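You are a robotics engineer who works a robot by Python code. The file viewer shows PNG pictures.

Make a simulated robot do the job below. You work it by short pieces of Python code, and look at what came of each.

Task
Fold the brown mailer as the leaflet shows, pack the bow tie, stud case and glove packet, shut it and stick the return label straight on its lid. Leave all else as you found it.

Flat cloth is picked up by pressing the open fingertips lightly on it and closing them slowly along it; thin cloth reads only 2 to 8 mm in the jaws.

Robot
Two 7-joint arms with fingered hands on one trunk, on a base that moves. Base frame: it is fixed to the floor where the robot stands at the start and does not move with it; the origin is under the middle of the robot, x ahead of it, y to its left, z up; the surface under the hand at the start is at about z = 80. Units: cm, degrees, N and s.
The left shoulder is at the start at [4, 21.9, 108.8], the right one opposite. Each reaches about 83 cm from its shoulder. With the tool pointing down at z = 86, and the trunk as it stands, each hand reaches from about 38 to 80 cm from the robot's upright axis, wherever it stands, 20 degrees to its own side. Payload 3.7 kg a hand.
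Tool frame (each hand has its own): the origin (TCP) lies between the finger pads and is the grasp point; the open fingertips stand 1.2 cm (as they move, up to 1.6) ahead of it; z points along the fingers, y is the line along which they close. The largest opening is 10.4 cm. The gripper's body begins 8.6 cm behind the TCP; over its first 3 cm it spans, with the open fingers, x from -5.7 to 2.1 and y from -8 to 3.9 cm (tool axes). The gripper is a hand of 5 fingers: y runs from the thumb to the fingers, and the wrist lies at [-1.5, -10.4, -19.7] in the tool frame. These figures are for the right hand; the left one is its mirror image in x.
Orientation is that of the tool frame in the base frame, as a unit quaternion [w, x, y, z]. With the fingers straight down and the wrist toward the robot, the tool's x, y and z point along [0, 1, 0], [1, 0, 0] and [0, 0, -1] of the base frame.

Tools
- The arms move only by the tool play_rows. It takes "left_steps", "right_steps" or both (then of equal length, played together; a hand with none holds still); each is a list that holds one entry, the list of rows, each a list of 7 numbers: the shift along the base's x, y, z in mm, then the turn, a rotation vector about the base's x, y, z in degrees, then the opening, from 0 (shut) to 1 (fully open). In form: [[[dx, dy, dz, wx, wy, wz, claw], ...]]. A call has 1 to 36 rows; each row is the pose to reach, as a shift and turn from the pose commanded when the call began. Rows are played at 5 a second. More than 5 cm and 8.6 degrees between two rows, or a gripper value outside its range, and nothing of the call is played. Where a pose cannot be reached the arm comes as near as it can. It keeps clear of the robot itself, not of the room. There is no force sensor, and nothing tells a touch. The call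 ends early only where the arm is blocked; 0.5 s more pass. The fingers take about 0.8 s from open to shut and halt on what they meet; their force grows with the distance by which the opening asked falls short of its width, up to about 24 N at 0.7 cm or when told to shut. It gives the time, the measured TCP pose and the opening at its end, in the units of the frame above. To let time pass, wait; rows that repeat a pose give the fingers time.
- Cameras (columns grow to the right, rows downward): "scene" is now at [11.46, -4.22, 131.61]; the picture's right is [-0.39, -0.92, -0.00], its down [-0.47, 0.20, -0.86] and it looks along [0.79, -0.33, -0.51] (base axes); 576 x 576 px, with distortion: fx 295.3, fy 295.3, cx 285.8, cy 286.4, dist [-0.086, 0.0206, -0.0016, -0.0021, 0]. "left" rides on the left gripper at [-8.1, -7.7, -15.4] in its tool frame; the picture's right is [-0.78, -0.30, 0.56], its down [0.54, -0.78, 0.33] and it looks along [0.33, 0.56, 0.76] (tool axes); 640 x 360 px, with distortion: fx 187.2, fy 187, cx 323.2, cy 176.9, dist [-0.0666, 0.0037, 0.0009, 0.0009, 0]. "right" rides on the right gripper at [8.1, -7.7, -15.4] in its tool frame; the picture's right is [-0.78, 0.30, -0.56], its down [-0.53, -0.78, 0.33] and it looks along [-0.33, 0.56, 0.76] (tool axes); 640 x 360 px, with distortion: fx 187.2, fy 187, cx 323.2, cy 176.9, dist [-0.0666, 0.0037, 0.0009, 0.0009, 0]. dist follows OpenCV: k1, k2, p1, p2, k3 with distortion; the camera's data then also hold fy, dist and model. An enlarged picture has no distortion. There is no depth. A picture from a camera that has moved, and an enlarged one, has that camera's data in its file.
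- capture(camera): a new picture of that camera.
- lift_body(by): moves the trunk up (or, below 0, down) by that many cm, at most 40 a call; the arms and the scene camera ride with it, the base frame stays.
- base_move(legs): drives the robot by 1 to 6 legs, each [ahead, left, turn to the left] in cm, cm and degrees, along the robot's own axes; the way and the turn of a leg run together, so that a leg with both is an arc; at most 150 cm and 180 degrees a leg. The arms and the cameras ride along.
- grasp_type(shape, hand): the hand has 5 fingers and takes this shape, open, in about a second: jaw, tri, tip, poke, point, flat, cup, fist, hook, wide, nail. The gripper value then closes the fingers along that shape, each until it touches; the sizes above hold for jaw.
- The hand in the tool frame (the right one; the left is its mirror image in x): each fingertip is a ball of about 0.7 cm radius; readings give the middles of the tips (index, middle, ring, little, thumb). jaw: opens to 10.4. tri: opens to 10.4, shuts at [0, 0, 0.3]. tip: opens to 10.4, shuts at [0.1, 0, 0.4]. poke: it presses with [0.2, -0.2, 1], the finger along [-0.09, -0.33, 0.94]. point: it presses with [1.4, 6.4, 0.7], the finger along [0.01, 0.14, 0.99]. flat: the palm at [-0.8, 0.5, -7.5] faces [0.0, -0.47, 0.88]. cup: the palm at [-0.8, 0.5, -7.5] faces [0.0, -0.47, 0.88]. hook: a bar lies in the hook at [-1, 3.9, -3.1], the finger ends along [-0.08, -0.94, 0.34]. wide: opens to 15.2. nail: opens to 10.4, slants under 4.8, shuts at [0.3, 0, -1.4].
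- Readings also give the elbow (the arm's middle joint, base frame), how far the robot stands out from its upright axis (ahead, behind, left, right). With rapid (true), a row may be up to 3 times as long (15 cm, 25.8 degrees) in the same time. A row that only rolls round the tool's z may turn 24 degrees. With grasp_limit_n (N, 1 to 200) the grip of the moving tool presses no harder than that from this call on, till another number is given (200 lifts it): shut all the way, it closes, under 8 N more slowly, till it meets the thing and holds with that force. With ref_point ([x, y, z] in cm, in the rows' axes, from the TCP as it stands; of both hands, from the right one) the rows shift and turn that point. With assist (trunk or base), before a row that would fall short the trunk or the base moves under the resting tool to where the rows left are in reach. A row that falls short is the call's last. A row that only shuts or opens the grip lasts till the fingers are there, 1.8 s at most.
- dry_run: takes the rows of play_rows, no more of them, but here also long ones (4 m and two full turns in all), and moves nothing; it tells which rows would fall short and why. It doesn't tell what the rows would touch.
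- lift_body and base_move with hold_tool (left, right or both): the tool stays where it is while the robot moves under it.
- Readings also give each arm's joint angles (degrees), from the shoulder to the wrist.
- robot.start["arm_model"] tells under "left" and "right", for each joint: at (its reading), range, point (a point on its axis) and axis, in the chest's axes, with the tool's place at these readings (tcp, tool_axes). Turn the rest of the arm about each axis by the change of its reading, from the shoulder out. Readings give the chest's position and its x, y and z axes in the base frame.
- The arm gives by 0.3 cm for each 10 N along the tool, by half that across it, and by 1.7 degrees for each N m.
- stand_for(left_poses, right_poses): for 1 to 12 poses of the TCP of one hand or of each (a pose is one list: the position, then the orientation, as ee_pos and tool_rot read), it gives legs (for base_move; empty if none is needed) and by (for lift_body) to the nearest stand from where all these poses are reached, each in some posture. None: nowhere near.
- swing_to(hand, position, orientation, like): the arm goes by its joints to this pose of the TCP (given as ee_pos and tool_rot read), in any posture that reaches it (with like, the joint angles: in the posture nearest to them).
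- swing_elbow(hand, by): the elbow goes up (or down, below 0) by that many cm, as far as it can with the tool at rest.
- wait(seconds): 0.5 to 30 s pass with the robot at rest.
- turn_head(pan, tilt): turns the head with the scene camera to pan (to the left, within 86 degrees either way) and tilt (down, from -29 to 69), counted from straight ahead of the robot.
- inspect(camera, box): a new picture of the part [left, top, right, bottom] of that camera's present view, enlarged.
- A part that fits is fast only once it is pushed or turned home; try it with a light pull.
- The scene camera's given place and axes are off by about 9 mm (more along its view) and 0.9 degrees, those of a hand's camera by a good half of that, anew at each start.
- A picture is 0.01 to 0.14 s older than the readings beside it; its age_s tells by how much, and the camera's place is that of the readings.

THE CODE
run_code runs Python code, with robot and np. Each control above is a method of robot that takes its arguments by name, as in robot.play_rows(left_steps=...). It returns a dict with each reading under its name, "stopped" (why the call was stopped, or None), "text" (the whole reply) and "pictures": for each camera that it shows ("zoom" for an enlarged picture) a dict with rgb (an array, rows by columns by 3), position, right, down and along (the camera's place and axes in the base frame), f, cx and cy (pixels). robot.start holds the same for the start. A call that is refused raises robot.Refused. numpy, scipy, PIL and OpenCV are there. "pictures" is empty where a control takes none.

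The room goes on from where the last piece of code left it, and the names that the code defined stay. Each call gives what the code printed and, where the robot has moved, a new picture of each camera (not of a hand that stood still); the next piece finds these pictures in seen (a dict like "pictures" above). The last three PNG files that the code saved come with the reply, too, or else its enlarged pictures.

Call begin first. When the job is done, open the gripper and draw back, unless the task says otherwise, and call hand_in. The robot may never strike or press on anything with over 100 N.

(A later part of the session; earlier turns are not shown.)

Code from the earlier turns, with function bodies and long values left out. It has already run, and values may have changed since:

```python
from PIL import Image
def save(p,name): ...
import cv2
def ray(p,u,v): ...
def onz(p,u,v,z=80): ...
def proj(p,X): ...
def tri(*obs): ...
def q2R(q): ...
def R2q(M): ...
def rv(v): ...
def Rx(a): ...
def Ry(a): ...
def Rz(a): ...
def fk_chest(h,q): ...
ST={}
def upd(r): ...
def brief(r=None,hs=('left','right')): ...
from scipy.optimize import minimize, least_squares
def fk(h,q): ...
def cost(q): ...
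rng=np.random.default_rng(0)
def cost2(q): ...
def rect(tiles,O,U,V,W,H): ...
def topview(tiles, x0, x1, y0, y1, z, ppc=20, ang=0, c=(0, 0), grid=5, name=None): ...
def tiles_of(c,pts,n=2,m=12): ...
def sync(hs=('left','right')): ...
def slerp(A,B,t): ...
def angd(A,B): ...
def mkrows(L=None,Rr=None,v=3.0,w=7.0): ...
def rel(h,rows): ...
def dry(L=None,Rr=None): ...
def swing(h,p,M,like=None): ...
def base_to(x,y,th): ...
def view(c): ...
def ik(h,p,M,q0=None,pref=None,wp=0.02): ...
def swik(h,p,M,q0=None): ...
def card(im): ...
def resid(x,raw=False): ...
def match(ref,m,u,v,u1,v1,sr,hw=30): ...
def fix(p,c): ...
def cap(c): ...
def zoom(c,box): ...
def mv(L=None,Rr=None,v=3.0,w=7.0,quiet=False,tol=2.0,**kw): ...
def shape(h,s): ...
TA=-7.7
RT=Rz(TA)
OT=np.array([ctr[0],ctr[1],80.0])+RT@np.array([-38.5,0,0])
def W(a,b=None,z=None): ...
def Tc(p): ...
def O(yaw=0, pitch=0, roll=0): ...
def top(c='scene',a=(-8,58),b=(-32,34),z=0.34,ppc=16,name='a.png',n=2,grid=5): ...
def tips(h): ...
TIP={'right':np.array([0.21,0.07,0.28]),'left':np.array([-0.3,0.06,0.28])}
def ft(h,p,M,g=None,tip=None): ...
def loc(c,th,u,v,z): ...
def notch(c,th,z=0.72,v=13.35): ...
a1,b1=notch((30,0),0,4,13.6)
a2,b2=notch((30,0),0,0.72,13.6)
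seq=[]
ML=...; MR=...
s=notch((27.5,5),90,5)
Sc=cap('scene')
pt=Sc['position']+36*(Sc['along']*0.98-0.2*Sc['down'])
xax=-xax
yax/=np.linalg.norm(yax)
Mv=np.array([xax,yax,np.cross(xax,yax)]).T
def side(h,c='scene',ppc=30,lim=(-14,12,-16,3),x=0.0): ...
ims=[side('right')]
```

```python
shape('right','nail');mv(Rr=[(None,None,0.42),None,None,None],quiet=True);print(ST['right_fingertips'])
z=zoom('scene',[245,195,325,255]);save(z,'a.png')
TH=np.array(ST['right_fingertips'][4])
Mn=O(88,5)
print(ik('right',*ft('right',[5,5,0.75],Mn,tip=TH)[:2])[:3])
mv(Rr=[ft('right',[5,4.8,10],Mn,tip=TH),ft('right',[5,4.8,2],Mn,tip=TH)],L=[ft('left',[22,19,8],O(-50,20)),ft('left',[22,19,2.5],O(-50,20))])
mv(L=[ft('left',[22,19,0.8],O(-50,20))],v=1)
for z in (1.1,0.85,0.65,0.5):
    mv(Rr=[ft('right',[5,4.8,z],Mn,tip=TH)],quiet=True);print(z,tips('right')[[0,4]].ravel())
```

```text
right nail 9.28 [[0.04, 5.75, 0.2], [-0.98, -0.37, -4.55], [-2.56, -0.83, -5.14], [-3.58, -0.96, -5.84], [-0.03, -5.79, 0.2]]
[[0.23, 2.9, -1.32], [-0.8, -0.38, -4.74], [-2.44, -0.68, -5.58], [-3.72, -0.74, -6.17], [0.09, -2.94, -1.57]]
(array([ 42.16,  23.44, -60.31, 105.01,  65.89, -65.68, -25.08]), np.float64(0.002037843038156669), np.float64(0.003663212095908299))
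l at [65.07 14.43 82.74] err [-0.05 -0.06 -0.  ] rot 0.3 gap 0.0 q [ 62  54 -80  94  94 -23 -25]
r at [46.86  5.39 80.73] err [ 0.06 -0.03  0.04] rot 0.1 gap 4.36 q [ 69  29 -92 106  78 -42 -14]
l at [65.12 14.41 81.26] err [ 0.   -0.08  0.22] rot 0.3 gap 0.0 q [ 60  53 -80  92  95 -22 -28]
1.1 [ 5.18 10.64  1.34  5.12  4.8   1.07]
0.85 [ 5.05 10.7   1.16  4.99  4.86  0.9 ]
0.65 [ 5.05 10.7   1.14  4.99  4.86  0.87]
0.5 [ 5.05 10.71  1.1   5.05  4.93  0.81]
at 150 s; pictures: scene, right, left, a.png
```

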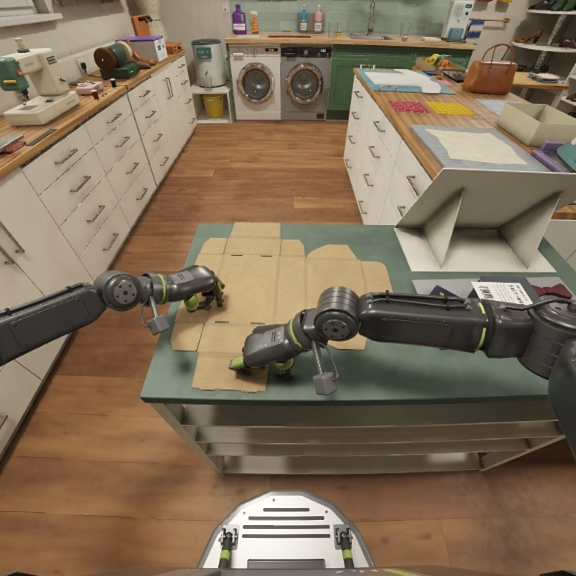

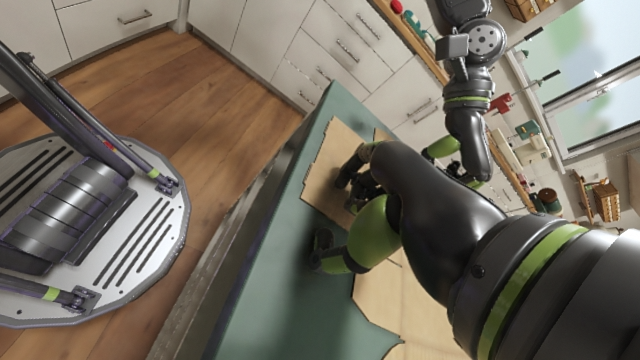

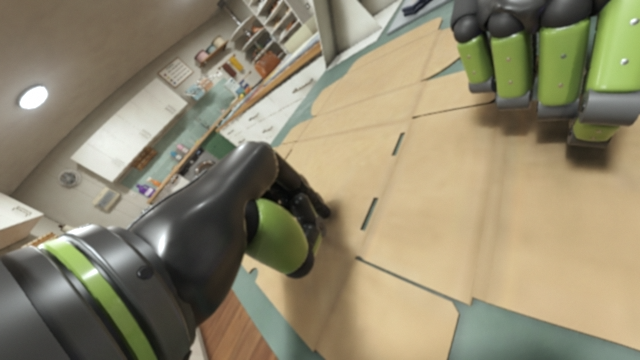

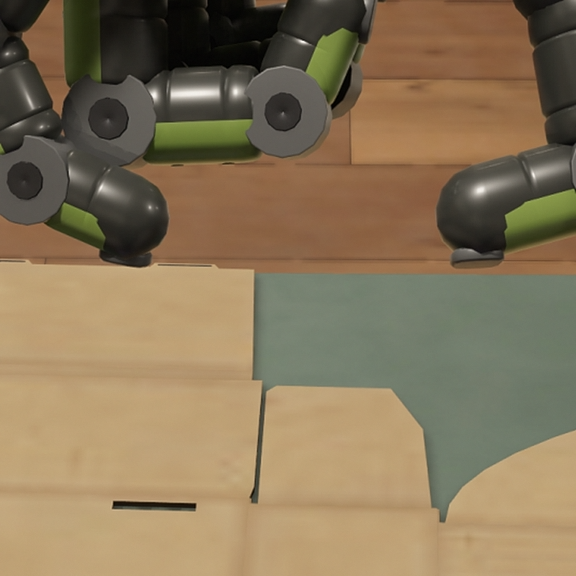

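```python
Mn=O(88,9)
mv(Rr=[ft('right',[5,4.9,0.55],Mn,tip=TH)],quiet=True);print(tips('right')[[0,4]].ravel())
mv(Rr=[ft('right',[5,6.8,0.55],Mn,tip=TH)],v=0.4,quiet=True);print(tips('right')[[0,4]].ravel())
i1=zoom('right',[280,190,400,290])['rgb']
mv(Rr=[ft('right',[5,6.9,2.2],Mn,tip=TH)],v=0.4,quiet=True);print(tips('right')[[0,4]].ravel())
i2=zoom('right',[280,190,400,290])['rgb']
Image.fromarray(np.hstack([i1,i2])).save('a.png');save(zoom('scene',[180,300,320,410]),'b.png')
```

```text
[ 5.02 10.76  1.53  4.9   4.97  0.78]
[ 5.18 12.47  1.65  5.07  6.56  0.95]
[ 5.14 12.83  2.91  5.1   7.13  2.14]
at 154 s; pictures: scene, right, a.png, b.png
```

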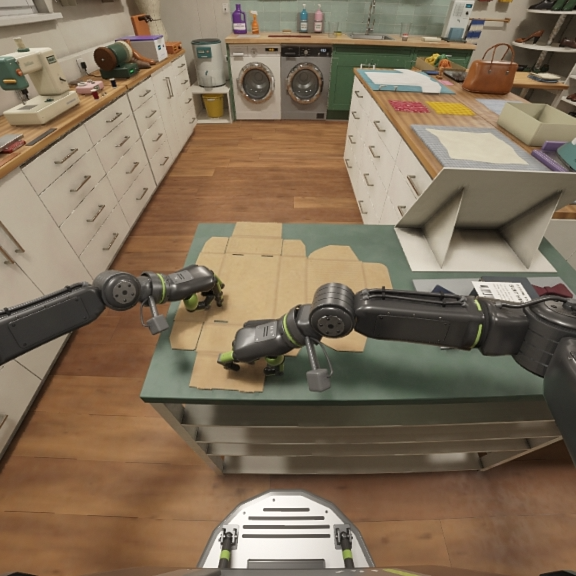

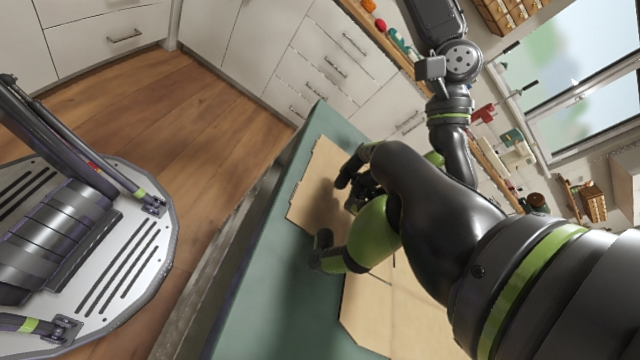

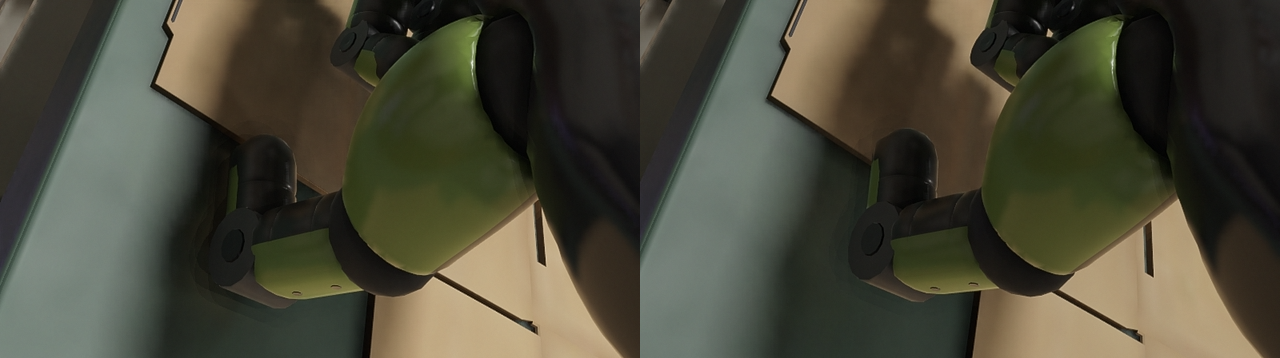

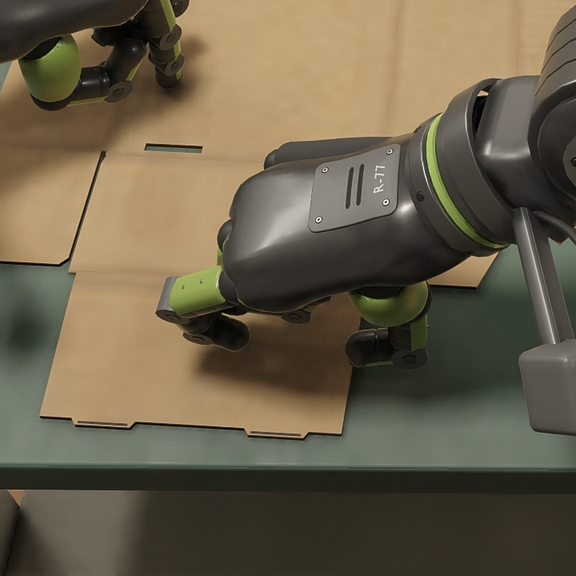

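```python
mv(Rr=[ft('right',[5,3,8],Mn,tip=TH),ft('right',[12,-22,16],O(45,20))],L=[ft('left',[22,19,6],O(-50,20)),ft('left',[20,34,15],O(-35,20))])
shape('right','poke')
def H(Rm=np.eye(3),t=(0,0,0)):
    T=np.eye(4);T[:3,:3]=Rm;T[:3,3]=t;return T
def hinge(o,dirdeg,ang): return H(Rz(dirdeg),(o[0],o[1],0))@H(Ry(-ang))
BX=dict(a=28.5,b=13.3,phi=-92.,front=0,back=0,eFL=0,eFR=0,eBL=0,eBR=0,sL=0,sR=0,bL=0,bR=0,iL=0,iR=0,lid=0,wL=0,wR=0,tuck=0)
def frames(B):
    T={'base':H(Rz(B['phi']),(B['a'],B['b'],0.17))}
    T['front']=T['base']@hinge((-7.45,0),180,B['front']);T['back']=T['base']@hinge((7.45,0),0,B['back'])
    T['eFL']=T['front']@hinge((0,-11.55),-90,B['eFL']);T['eFR']=T['front']@hinge((0,11.55),90,B['eFR'])
    T['eBL']=T['back']@hinge((0,11.55),90,B['eBL']);T['eBR']=T['back']@hinge((0,-11.55),-90,B['eBR'])
    for s,k in (('L',1),('R',-1)):
        T['s'+s]=T['base']@hinge((0,11.85*k),90*k,B['s'+s]);T['b'+s]=T['s'+s]@hinge((7.15,0),0,B['b'+s]);T['i'+s]=T['b'+s]@hinge((0.65,0),0,B['i'+s])
    T['lid']=T['back']@hinge((7.35,0),0,B['lid']);T['tuck']=T['lid']@hinge((14.7,0),0,B['tuck'])
    T['wL']=T['lid']@hinge((0,10.8),90,B['wL']);T['wR']=T['lid']@hinge((0,-10.8),-90,B['wR'])
    return T
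def rc(x0,x1,y): return [(x0,-y),(x1,-y),(x1,y),(x0,y)]
ear=[(0,0.4),(6.8,0.4),(7.1,0.8),(7.1,5.45),(4.6,6.7),(0,7.0)]
wing=[(0,0.2),(1.0,0.35),(2.0,0.85),(3.0,1.7),(4.0,2.95),(5,4.45),(6.15,6.4),(6.15,11.85),(0,14.1)]
fl=lambda P:[(x,-y) for x,y in P]
POLY={'base':rc(-7.45,7.45,11.85),'front':rc(0,7.2,11.55),'back':rc(0,7.35,11.55),'eFL':ear,'eFR':fl(ear),'eBL':fl(ear),'eBR':ear,'lid':rc(0,14.7,10.8),'wL':fl(wing),'wR':wing,
 'tuck':[(0,-10.25),(4.5,-10.25),(5.9,-9.65),(6.5,-8.2),(6.5,8.2),(5.9,9.65),(4.5,10.25),(0,10.25)]}
for s in 'LR': POLY['s'+s]=rc(0,7.15,7.65);POLY['b'+s]=rc(0,0.65,7.3);POLY['i'+s]=[(0,-7.3),(6.9,-7),(6.9,7),(0,7.3)]
def pt(name,x,y,z=0,B=None): return (frames(B or BX)[name]@np.array([x,y,z,1.]))[:3]
def polys(B,z=0.17):
    T=frames(B);return {k:np.array([(T[k]@np.array([x,y,z,1]))[:3] for x,y in P]) for k,P in POLY.items()}
def overlay(p,B=None,only=None,col=(0,0,255)):
    im=np.ascontiguousarray(p['rgb'].copy())
    for k,P in polys(B or BX).items():
        if only and k not in only: continue
        X=np.array([W(x) for x in P])
        if ((X-p['position'])@p['along']).min()<2: continue
        cv2.polylines(im,[np.clip(proj(p,X)*8,-1e6,1e6).astype(np.int32)],True,col,1,cv2.LINE_AA,3)
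    return im
def zoomT(c,ctr,r):
    p=cap(c);X=W(ctr);u,v=proj(p,X)[0];d=(X-p['position'])@p['along'];s=r/d*p['f'];Hh,Ww=p['rgb'].shape[:2];sx=s*Ww/Hh
    u=np.clip(u,sx,Ww-sx) if sx<Ww/2 else Ww/2;v=np.clip(v,s,Hh-s) if s<Hh/2 else Hh/2
    return zoom(c,[max(0,u-sx),max(0,v-s),min(Ww,u+sx),min(Hh,v+s)])
def fitpose(only=None,keys=('a','b','phi'),c='scene',r=32,show='a.png'):
    p=zoomT(c,pt('base',4 if r>25 else 0,0),r);g=cv2.GaussianBlur(p['rgb'].astype('f4'),(0,0),0.8)
    ed=cv2.Canny(cv2.GaussianBlur(p['rgb'],(0,0),0.8),50,110);dt=cv2.distanceTransform(255-ed,cv2.DIST_L2,5)
    from scipy.ndimage import map_coordinates
    def f(x):
        B=dict(BX);B.update(dict(zip(keys,x)));X=[]
        for k,P in polys(B).items():
            if only and k not in only: continue
            for i in range(len(P)-1):
                if k in('base','bL','bR') or (k in('lid','back')) or (k in('sL','sR')) or (k=='front' and i!=1): continue
                X+= [P[i]+(P[i+1]-P[i])*t for t in np.linspace(0.1,0.9,5)]
        uv=proj(p,np.array(X)@RT.T+OT);return map_coordinates(dt,[uv[:,1],uv[:,0]],order=1,mode='nearest')
    best=None;x0=np.array([BX[k] for k in keys],float)
    for i in range(8):
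        o=least_squares(f,x0+(i>0)*rng.normal(0,1,len(x0)),loss='cauchy',f_scale=2,diff_step=None,x_scale=1,jac='3-point')
        if best is None or o.cost<best.cost: best=o
    BX.update(dict(zip(keys,map(float,best.x))));print({k:round(BX[k],2) for k in keys},'med px',np.median(best.fun).round(2))
    if show: Image.fromarray(overlay(p)).save(show)
fitpose()
```

```text
l at [65.   29.56 95.24] err [-0.07 -0.1  -0.  ] rot 0.2 gap 0.0 q [ 69  77 -72 103 100 -33 -18]
r at [ 49.57 -25.36  96.14] err [ 0.03 -0.01 -0.1 ] rot 0.3 gap 4.42 q [ 69  85 -73 120 102 -32 -18]
right poke 0.0 [[0.2, 0.6, 0.51], [-0.97, -0.32, -4.2], [-2.49, -0.69, -4.93], [-3.87, -0.91, -5.64], [1.1, 0.07, -3.84]]
{'a': 28.58, 'b': 13.38, 'phi': -93.12} med px 0.29
at 159 s; pictures: scene, right, left, a.png
```

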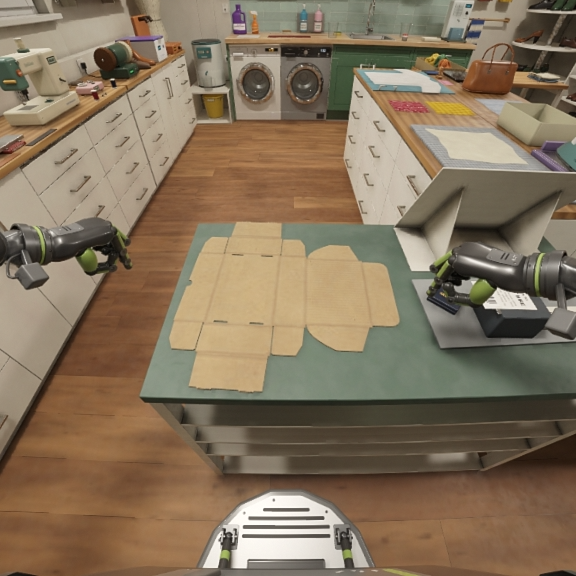

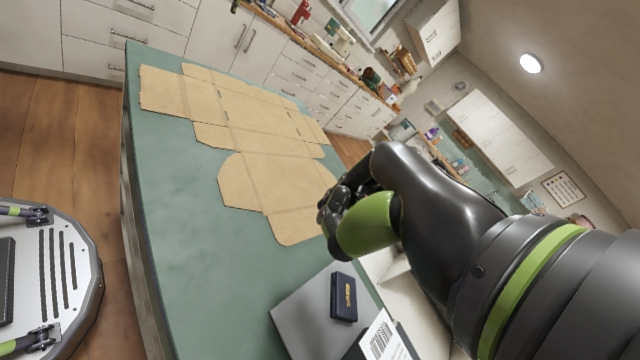

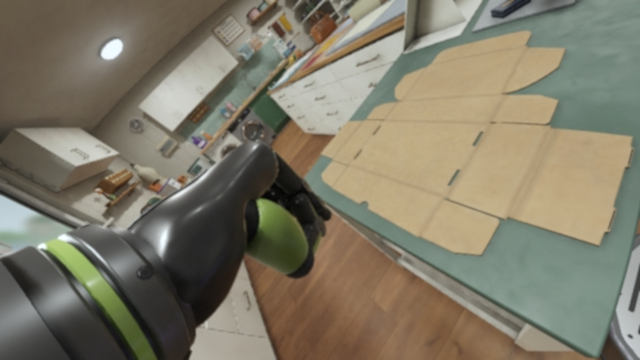

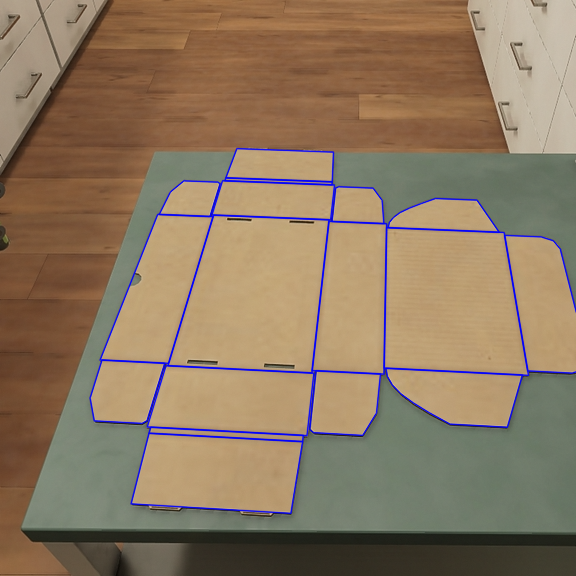

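```python
def npt(B,side,z=0.72,v=13.35):
    p=pt('base',15.25,v*side,0,B);p[2]=z;return p
ML=O(-50,20);MR=O(40,20)
def up(p,z): return np.array([p[0],p[1],z])
mv(L=[ft('left',npt(BX,-1,6,13.7),ML),ft('left',npt(BX,-1,2,13.7),ML)],Rr=[ft('right',npt(BX,1,6,13.7),MR),ft('right',npt(BX,1,2,13.7),MR)])
mv(L=[ft('left',npt(BX,-1,.72,13.7),ML)],Rr=[ft('right',npt(BX,1,.72,13.7),MR)],v=0.8)
B2=dict(BX,a=22.0,b=12,phi=-90)
mv(L=[ft('left',npt(BX,-1),ML),ft('left',npt(B2,-1),ML)],Rr=[ft('right',npt(BX,1),MR),ft('right',npt(B2,1),MR)],v=0.7)
mv(L=[ft('left',npt(B2,-1,6),ML),ft('left',[20,36,15],O(-45,20))],Rr=[ft('right',npt(B2,1,6),MR),ft('right',[16,-20,17],O(35,20))])
BX.update(B2)
p=W(-46,9,0);base_to(p[0],p[1],TA)
upd(robot.turn_head(pan=0,tilt=44));fitpose()
```

```text
l at [54.57 -4.48 82.26] err [ 0.01 -0.11  0.02] rot 0.5 gap 0.0 q [ 55  32 -80 109  29 -41  38]
r at [81.32 -9.94 82.27] err [0.04 0.12 0.03] rot 0.3 gap 0.0 q [ 69   8 -67  27 102 -31 -47]
l at [54.5  -4.39 80.94] err [-0.06 -0.02 -0.02] rot 0.5 gap 0.0 q [ 54  32 -81 108  27 -39  39]
r at [81.37 -9.92 80.96] err [0.09 0.14 0.  ] rot 0.3 gap 0.0 q [ 69   5 -63  21 104 -32 -54]
l at [48.86 -5.86 80.8 ] err [-0.05 -0.09 -0.16] rot 0.4 gap 0.0 q [ 48  30 -79 116  18 -48  44]
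r at [75.15 -9.81 81.08] err [-0.02  0.09  0.12] rot 0.3 gap 0.0 q [ 68  25 -82  60  83 -22 -11]
l at [65.36 31.55 95.23] err [-0.03 -0.07 -0.01] rot 0.4 gap 0.0 q [ 71  76 -73  93 122 -42 -46]
r at [ 53.72 -23.91  97.18] err [-0.01 -0.01 -0.06] rot 0.2 gap 0.0 q [ 81  78 -82 121  76 -34  13]
None [-3.9, 13.72, -7.6]
{'a': 23.95, 'b': 12.37, 'phi': -92.92} med px 0.28
at 175 s; pictures: scene, right, left, a.png
```

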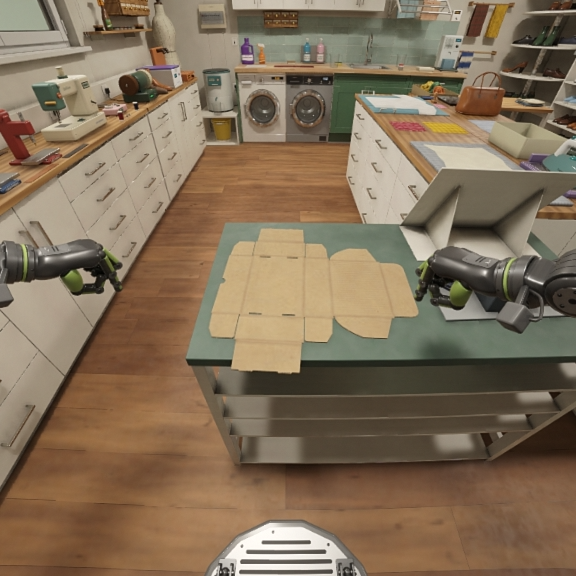

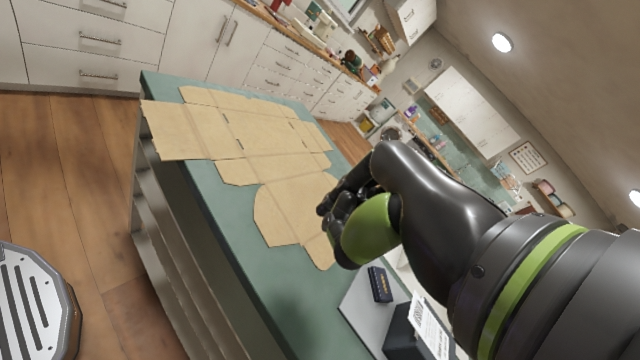

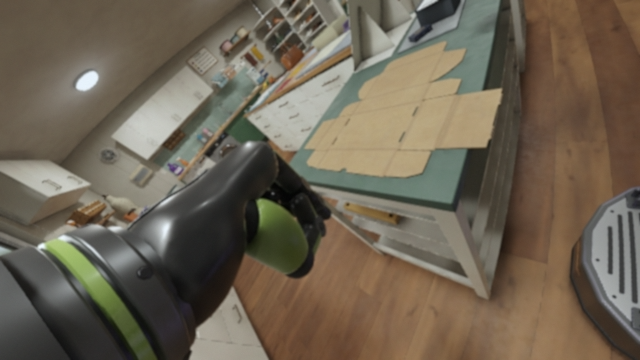

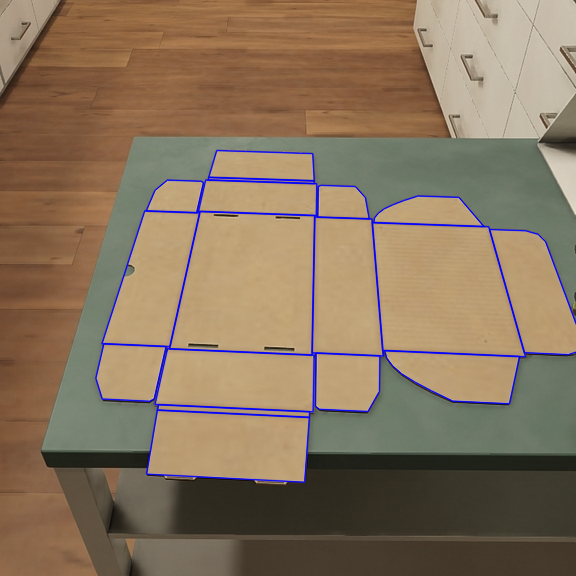

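```python
shape('right','nail');mv(Rr=[(None,None,0.44),None,None,None],quiet=True);TH=np.array(ST['right_fingertips'][4]);print(ST['right_fingertips'])
def flap(th,x=5.9,z=-0.95,y=1.5): return pt('iR',x,y,z,dict(BX,bR=th/2,iR=th/2))
ML=O(-80,20);h=pt('sR',2.6,-5.5,0)
Mn=O(5,28)
p0=flap(0,8.4,-1.5);print(p0,h)
print(ik('right',*ft('right',p0,Mn,tip=TH)[:2])[:3],ik('left',*ft('left',h,ML)[:2])[:3])
mv(L=[ft('left',up(h,8),ML),ft('left',up(h,2),ML)],Rr=[ft('right',up(p0,9),Mn,tip=TH),ft('right',up(p0,2),Mn,tip=TH)])
mv(L=[ft('left',up(h,0.8),ML)],Rr=[ft('right',p0,Mn,tip=TH),ft('right',flap(0,5.9,-1.4),Mn,tip=TH)],v=0.8)
print(tips('right')[[0,4]],tips('left')[0])
mv(Rr=[ft('right',flap(t),Mn,tip=TH) for t in (0,8,16,24,32,40)],v=0.8)
save(zoomT('scene',[3,12,3],16),'a.png')
```

```text
right nail 9.92 [[0.05, 5.82, 0.28], [-0.88, -0.24, -4.66], [-2.56, -0.7, -5.53], [-3.72, -0.81, -6.19], [-0.02, -5.59, 0.32]]
[[0.14, 2.95, -1.42], [-0.88, -0.37, -4.71], [-2.56, -0.7, -5.53], [-3.63, -0.79, -6.2], [0.14, -2.97, -1.44]]
[-4.14 12.3  -1.33] [ 9.8  18.6   0.17]
(array([ 19.62,  10.51, -61.71, 109.07, -33.19, -74.52,  61.21]), np.float64(0.0028043153719310102), np.float64(0.003086197603448526)) (array([ 51.24,  27.92, -48.56,  62.75, 103.38, -64.13, -70.77]), np.float64(0.003358244426580474), np.float64(0.006546641112476104))
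l at [53.14 15.67 82.43] err [0.04 0.06 0.19] rot 0.3 gap 0.0 q [ 64  35 -74  66 125 -53 -73]
r at [41.39 10.75 82.11] err [-0.05 -0.03 -0.01] rot 0.0 gap 4.44 q [ 55  17 -94 114 -12 -93  90]
l at [53.18 15.59 81.26] err [ 0.08 -0.02  0.22] rot 0.3 gap 0.0 q [ 63  34 -73  65 125 -53 -75]
r at [43.91 10.28 78.96] err [ 0.02 -0.03  0.07] rot 0.0 gap 4.44 q [ 54  17 -94 106 -13 -86  92]
[[ 3.6  12.6   1.6 ]
 [-1.62 12.14 -1.16]] [ 9.9  18.66  0.95]
r at [44.67 10.21 83.62] err [-0.02  0.04  0.04] rot 0.2 gap 4.5 q [ 58  18 -91 110  -8 -89  88]
at 186 s; pictures: scene, right, left, a.png
```

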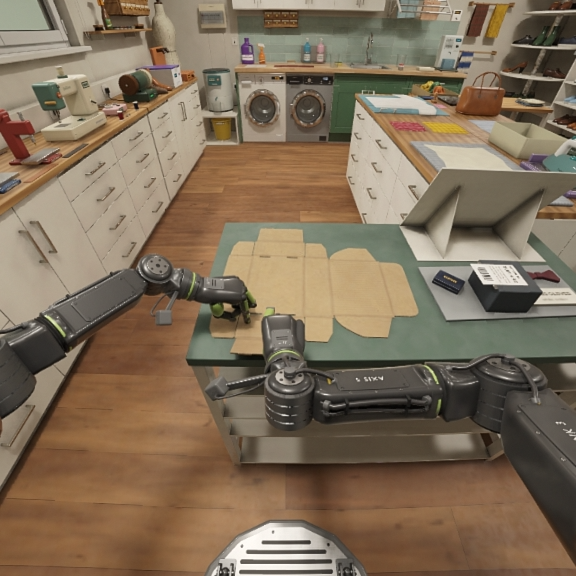

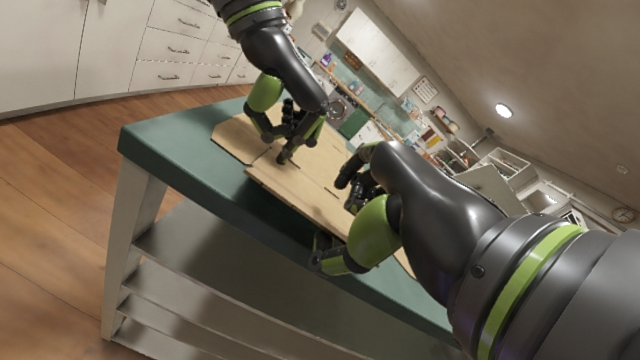

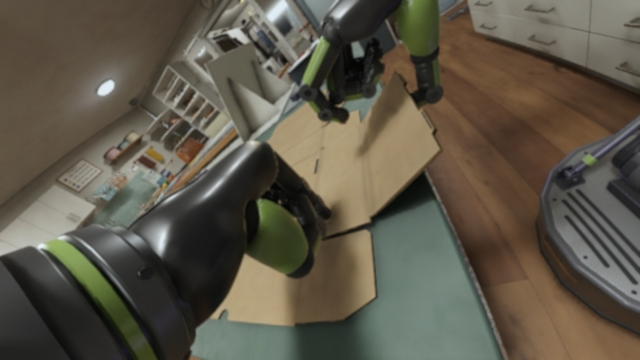

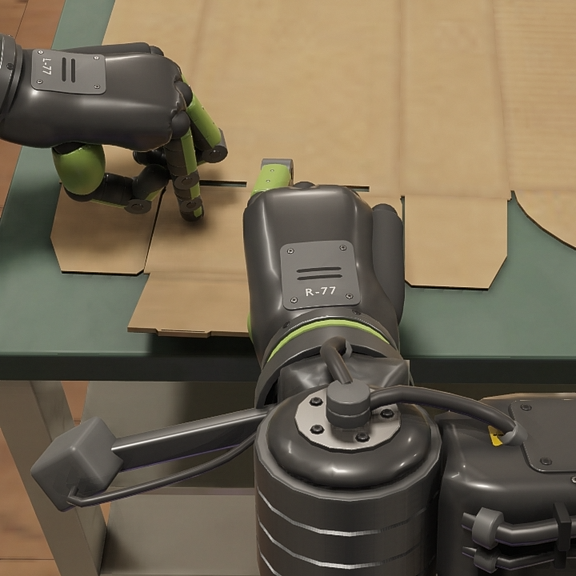

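```python
mv(Rr=[ft('right',flap(t),O(5,28-(t-40)*0.3),tip=TH) for t in range(48,91,7)],v=0.8)
p1=zoomT('left',pt('bR',0,0,3),9)
mv(Rr=[ft('right',flap(t),O(5,28-(t-40)*0.3),tip=TH) for t in range(83,38,-7)],v=0.8)
p2=zoomT('left',pt('bR',0,0,3),9)
Image.fromarray(np.vstack([overlay(p1,dict(BX,bR=45,iR=45),['sR','bR','iR']),overlay(p2,dict(BX,bR=30,iR=30),['sR','bR','iR'])])).save('a.png')
```

```text
r at [48.91  9.46 86.  ] err [0.05 0.09 0.21] rot 0.2 gap 4.56 q [ 64  16 -80 101  18 -84  76]
r at [44.72 10.26 83.56] err [-0.02  0.1  -0.1 ] rot 0.1 gap 4.49 q [ 58  17 -90 110  -7 -89  88]
at 189 s; pictures: scene, a.png
```

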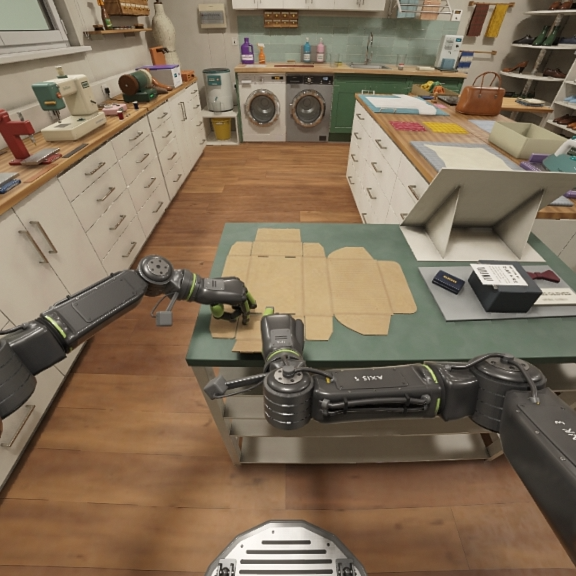

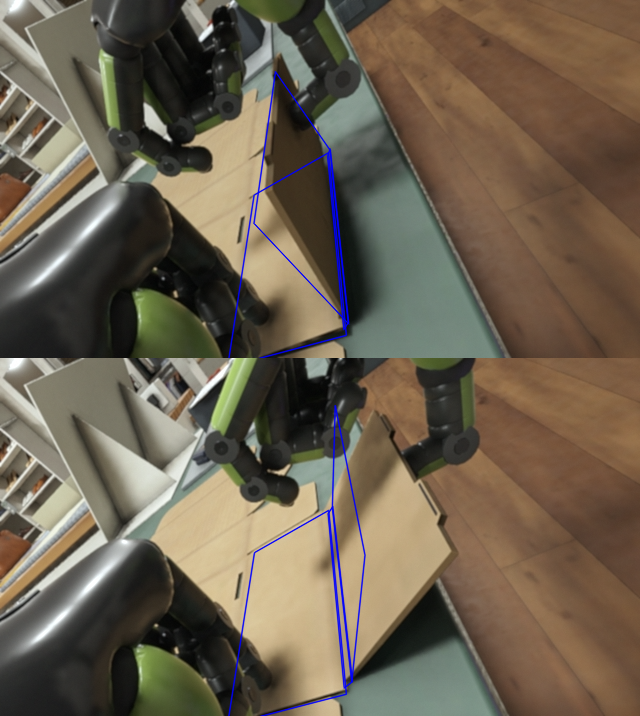

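```python
mv(Rr=[ft('right',flap(t),O(5,28),tip=TH) for t in (32,24,16,8)]+[ft('right',flap(8,9.5,-1.2),O(5,28),tip=TH)],v=0.8)
p2=zoomT('left',pt('bR',0,0,3),9)
p3=zoomT('right',pt('bR',0,0,1),10)
Image.fromarray(np.vstack([overlay(p2,dict(BX,bR=15,iR=15),['sR','bR','iR']),overlay(p3,dict(BX,bR=15,iR=15),['sR','bR','iR'])])).save('a.png')
```

```text
r at [40.36 10.9  80.51] err [ 0.08 -0.09  0.04] rot 0.3 gap 4.52 q [ 53  17 -96 113 -14 -94  92]
at 193 s; pictures: scene, right, a.png
```

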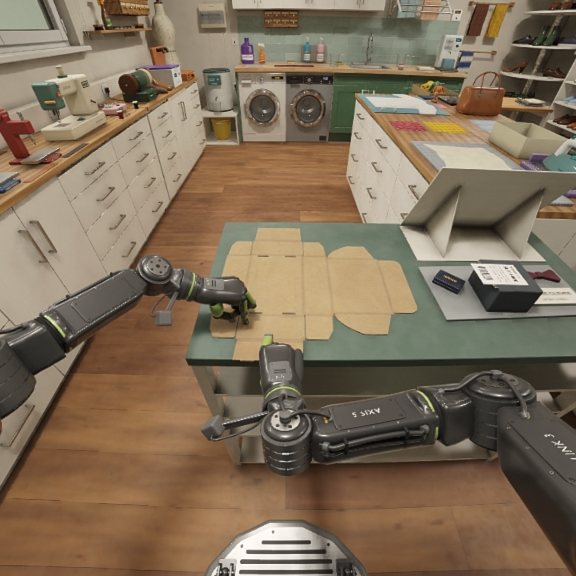

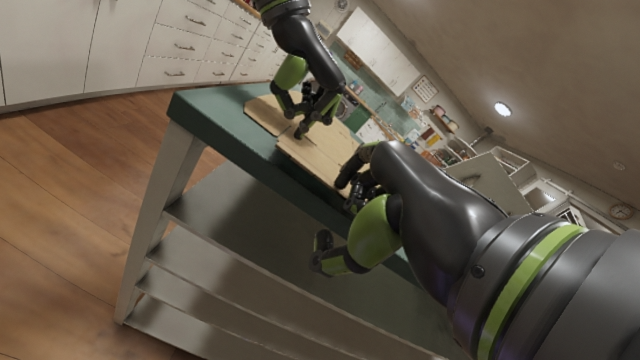

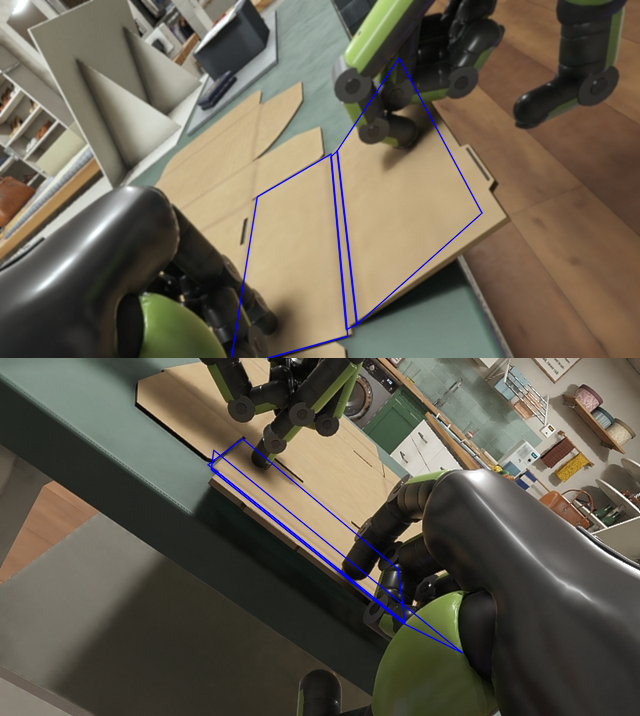

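```python
mv(Rr=[ft('right',flap(8,9.5,-1.2)+[-3,0,5],O(5,28),tip=TH),ft('right',[-6,-12,10],O(20,20),tip=TH)],v=2)
upd(robot.wait(seconds=1))
def fitang(views,keys,edges,link=None,tries=6,sd=6):
    from scipy.ndimage import map_coordinates
    dts=[cv2.distanceTransform(255-cv2.Canny(cv2.GaussianBlur(p['rgb'],(0,0),0.8),30,70),cv2.DIST_L2,5) for p in views]
    def mk(x):
        B=dict(BX);B.update(dict(zip(keys,x)))
        for k,v in (link or {}).items(): B[k]=B[v]
        return B
    def f(x):
        Ps=polys(mk(x));X=[]
        for k,ii in edges.items():
            P=Ps[k]
            for i in ii: X+=[P[i]+(P[(i+1)%len(P)]-P[i])*t for t in np.linspace(0.08,0.92,8)]
        X=np.array(X)@RT.T+OT;out=[]
        for p,dt in zip(views,dts):
            uv=proj(p,X);out.append(map_coordinates(dt,[uv[:,1],uv[:,0]],order=1,mode='constant',cval=6))
        return np.concatenate(out)
    best=None;x0=np.array([BX[k] for k in keys],float);s=np.array([0.4 if k in('a','b') else 1 if k=='phi' else sd for k in keys])
    for i in range(tries):
        o=least_squares(f,x0+(i>0)*rng.normal(0,1,len(x0))*s,loss='cauchy',f_scale=2,x_scale=s,jac='3-point')
        if best is None or o.cost<best.cost: best=o
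    BX.update(mk(list(map(float,best.x))));print({k:round(BX[k],1) for k in keys},'med px',np.median(best.fun).round(2))
BX.update(bR=9,iR=9);fitpose(show=None)
vs=[zoomT('left',pt('bR',0,0,2),9),zoomT('right',pt('bR',0,0,1),10)]
fitang(vs,['bR'],{'iR':[0,1,2]},{'iR':'bR'})
Image.fromarray(np.vstack([overlay(p) for p in vs])).save('a.png')
```

```text
r at [ 36.32 -12.1   89.76] err [0.04 0.1  0.1 ] rot 0.5 gap 4.6 q [ 67  75 -86 137  20 -47  69]
{'a': 24.28, 'b': 12.68, 'phi': -91.24} med px 0.3
{'bR': 12.2} med px 0.77
at 198 s; pictures: scene, right, a.png
```

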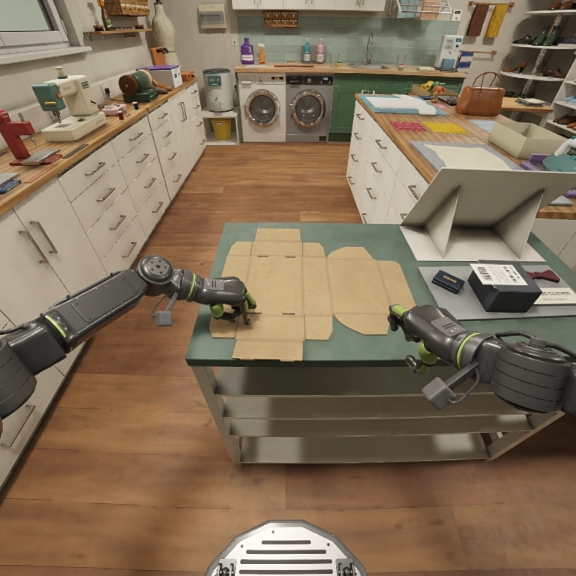

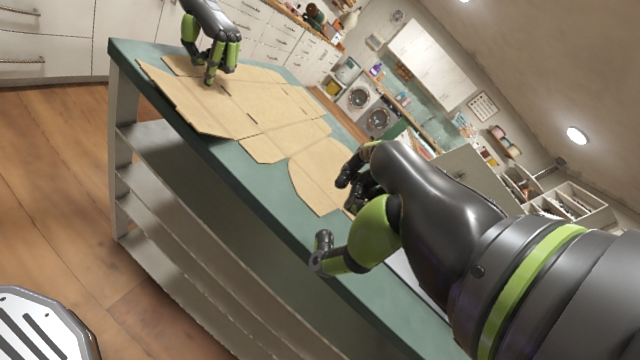

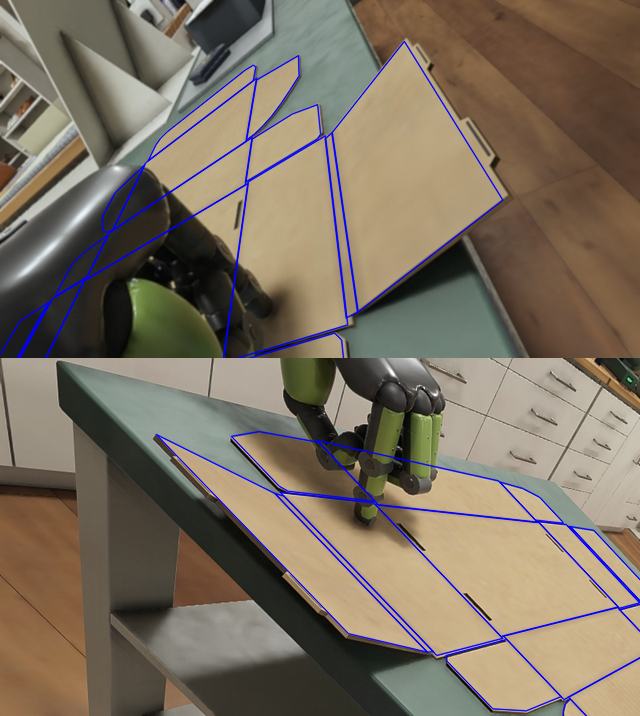

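```python
mv(L=[ft('left',up(h,7),ML),ft('left',[24,30,14],O(-45,22))],Rr=[ft('right',[14,-15,14],O(40,20))])
shape('right','poke')
p=W(-32.5,2,0);base_to(p[0],p[1],TA);upd(robot.turn_head(pan=0,tilt=48));fitpose(show=None)
ML=O(-35,24);MR=O(50,20)
mv(L=[ft('left',npt(BX,1,8,13.7),ML),ft('left',npt(BX,1,2,13.7),ML)],Rr=[ft('right',npt(BX,-1,8,13.7),MR),ft('right',npt(BX,-1,2,13.7),MR)])
mv(L=[ft('left',npt(BX,1,.68,13.7),ML)],Rr=[ft('right',npt(BX,-1,.68,13.7),MR)],v=0.8)
def Bp(c,phi): 
    d=Rz(phi)@np.array([8.5,0,0]);return dict(BX,a=c[0]-d[0],b=c[1]-d[1],phi=phi)
c0=pt('base',8.5,0)[:2];ph0=BX['phi'];Ls=[];Rs=[]
for k in np.linspace(0,1,23):
    B=Bp(c0+(np.array([24,7.5])-c0)*k,ph0+(2-ph0)*k);MR=O(50-25*k,20)
    Ls.append(ft('left',npt(B,1,0.68),ML));Rs.append(ft('right',npt(B,-1,0.68),MR))
mv(L=Ls,Rr=Rs,v=0.8)
```

```text
l at [68.49 25.15 94.25] err [-0.05  0.    0.01] rot 0.3 gap 0.0 q [ 79  36 -74  52 118 -44 -49]
r at [ 52.48 -18.68  94.14] err [ 0.04  0.   -0.1 ] rot 0.3 gap 4.6 q [ 86  60 -91  88 108 -30 -24]
right poke 0.0 [[0.24, 0.62, 0.46], [-0.95, -0.44, -4.19], [-2.54, -0.85, -4.93], [-3.78, -0.91, -5.51], [0.93, 0.22, -3.9]]
None [8.83, 4.72, -7.6]
{'a': 24.22, 'b': 12.69, 'phi': -91.19} med px 0.25
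l at [77.47 -9.32 82.25] err [-0.09 -0.13  0.02] rot 0.1 gap 0.0 q [ 76   7 -99  48  57 -13  32]
r at [50.45 -5.51 82.24] err [0.02 0.05 0.  ] rot 0.3 gap 0.0 q [ 61  50 -90 121  24 -32  47]
l at [77.48 -9.18 80.94] err [-0.08  0.01  0.03] rot 0.1 gap 0.0 q [ 74   6 -99  46  57 -12  31]
r at [50.52 -5.57 80.91] err [ 0.09 -0.01 -0.01] rot 0.3 gap 0.0 q [ 59  50 -90 120  22 -31  47]
l at [73.56 15.47 80.94] err [ 0.05 -0.02  0.03] rot 0.2 gap 0.0 q [  75   47 -102   79   96   -4  -13]
r at [ 70.69 -11.65  80.89] err [ 0.    0.01 -0.03] rot 0.2 gap 0.0 q [ 65  32 -84  82  28 -32  53]
at 221 s; pictures: scene, right, left, 327_zoom.png
```

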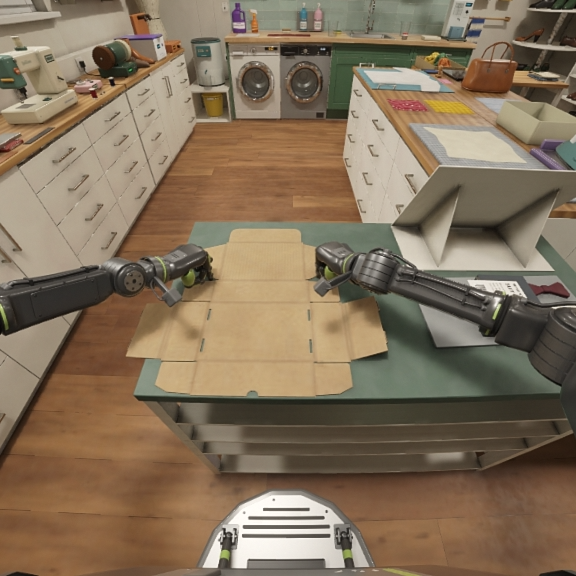

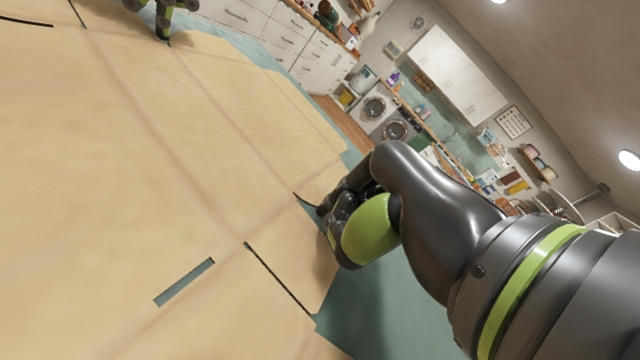

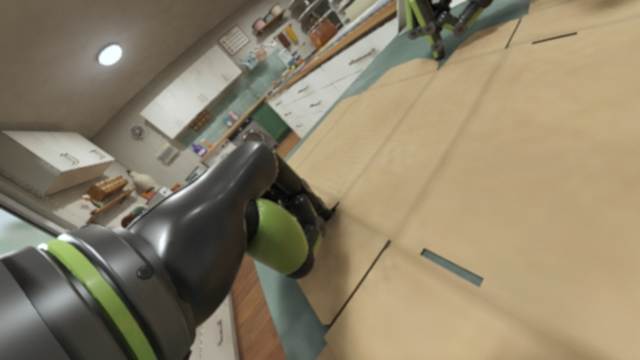

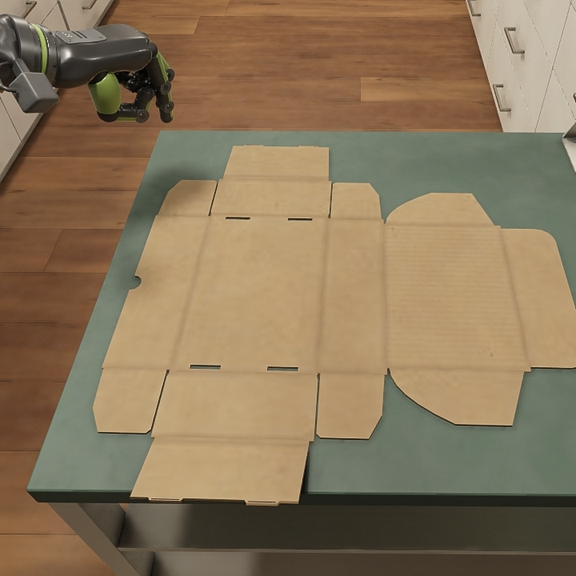

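```python
B2=dict(BX,a=11.5,b=19.2,phi=0)
mv(L=[ft('left',npt(B2,1,0.68),ML)],Rr=[ft('right',npt(B2,-1,0.68),MR)],v=0.7)
mv(L=[ft('left',npt(B2,1,6,14),ML),ft('left',[18,48,13],O(-45,20))],Rr=[ft('right',npt(B2,-1,6,14),MR),ft('right',[14,-15,15],O(35,20))])
BX.update(B2)
p=W(-44,18,0);base_to(p[0],p[1],TA)
upd(robot.turn_head(pan=0,tilt=44));fitpose();print(ST['stands out'])
shape('right','flat');upd(robot.wait(seconds=1));print(ST['right_fingertips'])
shape('left','point');upd(robot.wait(seconds=1));print(ST['left_fingertips'])
```

```text
l at [71.61 27.41 81.  ] err [0.06 0.08 0.09] rot 0.1 gap 0.0 q [ 52  59 -67  78 121 -22 -54]
r at [67.96  0.46 81.  ] err [0.16 0.17 0.08] rot 0.1 gap 0.0 q [ 62  20 -82  86  16 -48  61]
l at [64.99 43.57 93.3 ] err [-0.02 -0.21  0.06] rot 0.4 gap 0.0 q [ 57  78 -57  71 136 -59 -70]
r at [ 52.42 -18.73  95.31] err [ 0.   -0.05  0.07] rot 0.3 gap 0.0 q [ 74  71 -78 128  55 -39  35]
None [-0.8, 21.82, -7.5]
{'a': 11.56, 'b': 16.76, 'phi': 3.61} med px 0.26
[55.4, 36.2, 65.2, 58.0]
right flat 9.61 [[1.02, 9.31, -2.02], [-1.14, 10.41, -1.62], [-3.16, 8.99, -1.61], [-5.49, 6.86, -3.0], [4.35, 5.49, -4.58]]
[[1.18, 9.61, -2.35], [-1.09, 10.57, -1.94], [-3.24, 9.67, -2.42], [-5.51, 7.74, -3.79], [4.12, 5.62, -4.7]]
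left point 0.0 [[-1.46, 6.58, -0.15], [0.91, -0.78, -5.18], [2.51, -1.03, -5.92], [3.71, -1.05, -6.3], [-1.9, 3.18, -2.62]]
[[-1.4, 6.29, 0.05], [0.92, -0.71, -5.81], [2.54, -1.02, -6.26], [3.69, -0.98, -6.7], [-1.8, 3.14, -2.62]]
at 237 s; pictures: scene, right, left, a.png
```

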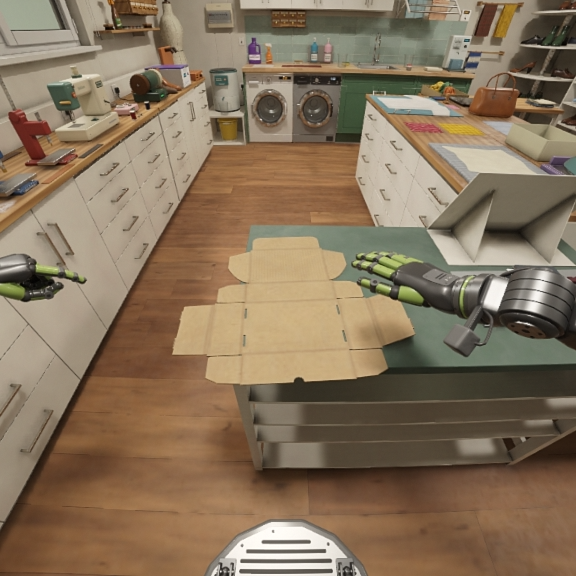

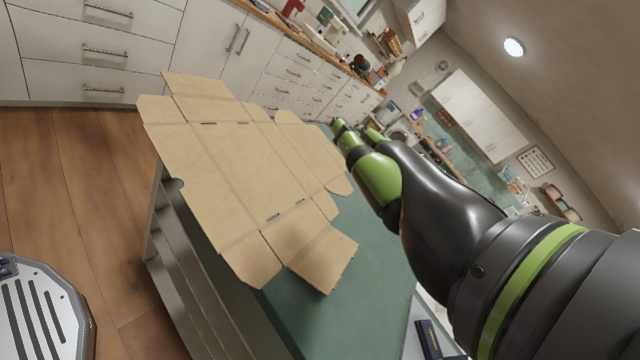

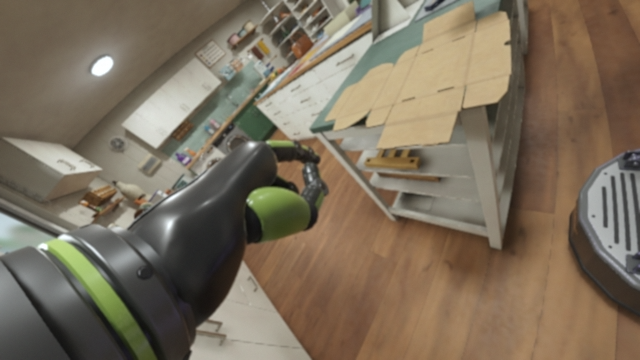

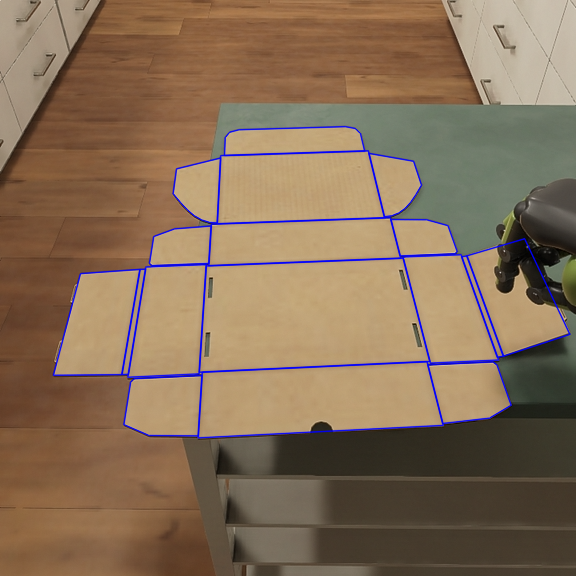

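```python
p=W(-37,18,0);base_to(p[0],p[1],TA)
PT=np.array([-1.4,6.29,0.05]);FM=np.array([-1.09,10.57,-1.94])
def axrot(axisT,ang): return rv(RT@np.array(axisT,float)*ang)
def bar(psi,xin,z=-0.95,rad=16.8):
    p=pt('back',rad,10.8+xin,z,dict(BX,back=psi));ax=Rz(BX['phi'])@np.array([0,-1,0])
    return ft('left',p,axrot(ax,max(0,psi-30)*0.7)@O(-78+BX['phi'],70-min(psi,60)*0.15),tip=PT)
q=None
for psi,xin in [(0,9),(0,2.9),(30,2),(60,1.2),(90,1.2),(110,1.2),(130,1.2)]:
    a=bar(psi,xin);q,e,an,pts=ik('left',a[0],a[1],q);print(psi,q.round(),round(e,2),'elbow',Tc(pts[3]),'wrist',Tc(pts[5]))
MF=O(35,22);hf=pt('base',1.5,0.5)
q,e,an,pts=ik('right',*ft('right',up(hf,1),MF,tip=FM)[:2]);print(q.round(),e,Tc(pts[3]),Tc(pts[5]))
```

```text
None [6.53, 21.67, -7.4]
0 [  53.   17.  -36.    8.  149.  -71. -123.] 8.23 elbow [-7.62 48.9  16.16] wrist [15.92 56.57  0.41]
0 [  53.   12.  -33.    8.  146.  -68. -125.] 7.85 elbow [-7.05 46.32 15.96] wrist [17.   51.61  0.01]
30 [  60.   14.  -34.    8.  142.  -75. -117.] 4.65 elbow [-5.5  47.04 18.87] wrist [20.   53.    5.62]
60 [  64.   14.  -27.    8.  133.  -88. -130.] 1.67 elbow [-4.56 47.71 21.22] wrist [21.81 54.27 10.14]
90 [  47.   12.    8.   42.  106.  -97. -130.] 0.0 elbow [-9.21 47.46 13.43] wrist [19.14 54.77 11.57]
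110 [  35.   13.    7.   62.  112.  -96. -136.] 0.0 elbow [-13.9   47.97   9.01] wrist [14.61 54.48 11.42]
130 [  25.   15.    5.   73.  117.  -96. -149.] 0.0 elbow [-18.24  49.15   6.48] wrist [10.49 54.22  9.62]
[ 10.  35. -45. 118.  10. -42.  26.] 0.001869099097356462 [-26.89 -20.45   7.33] [-8.15  2.02  9.61]
at 239 s; pictures: scene, right, left
```

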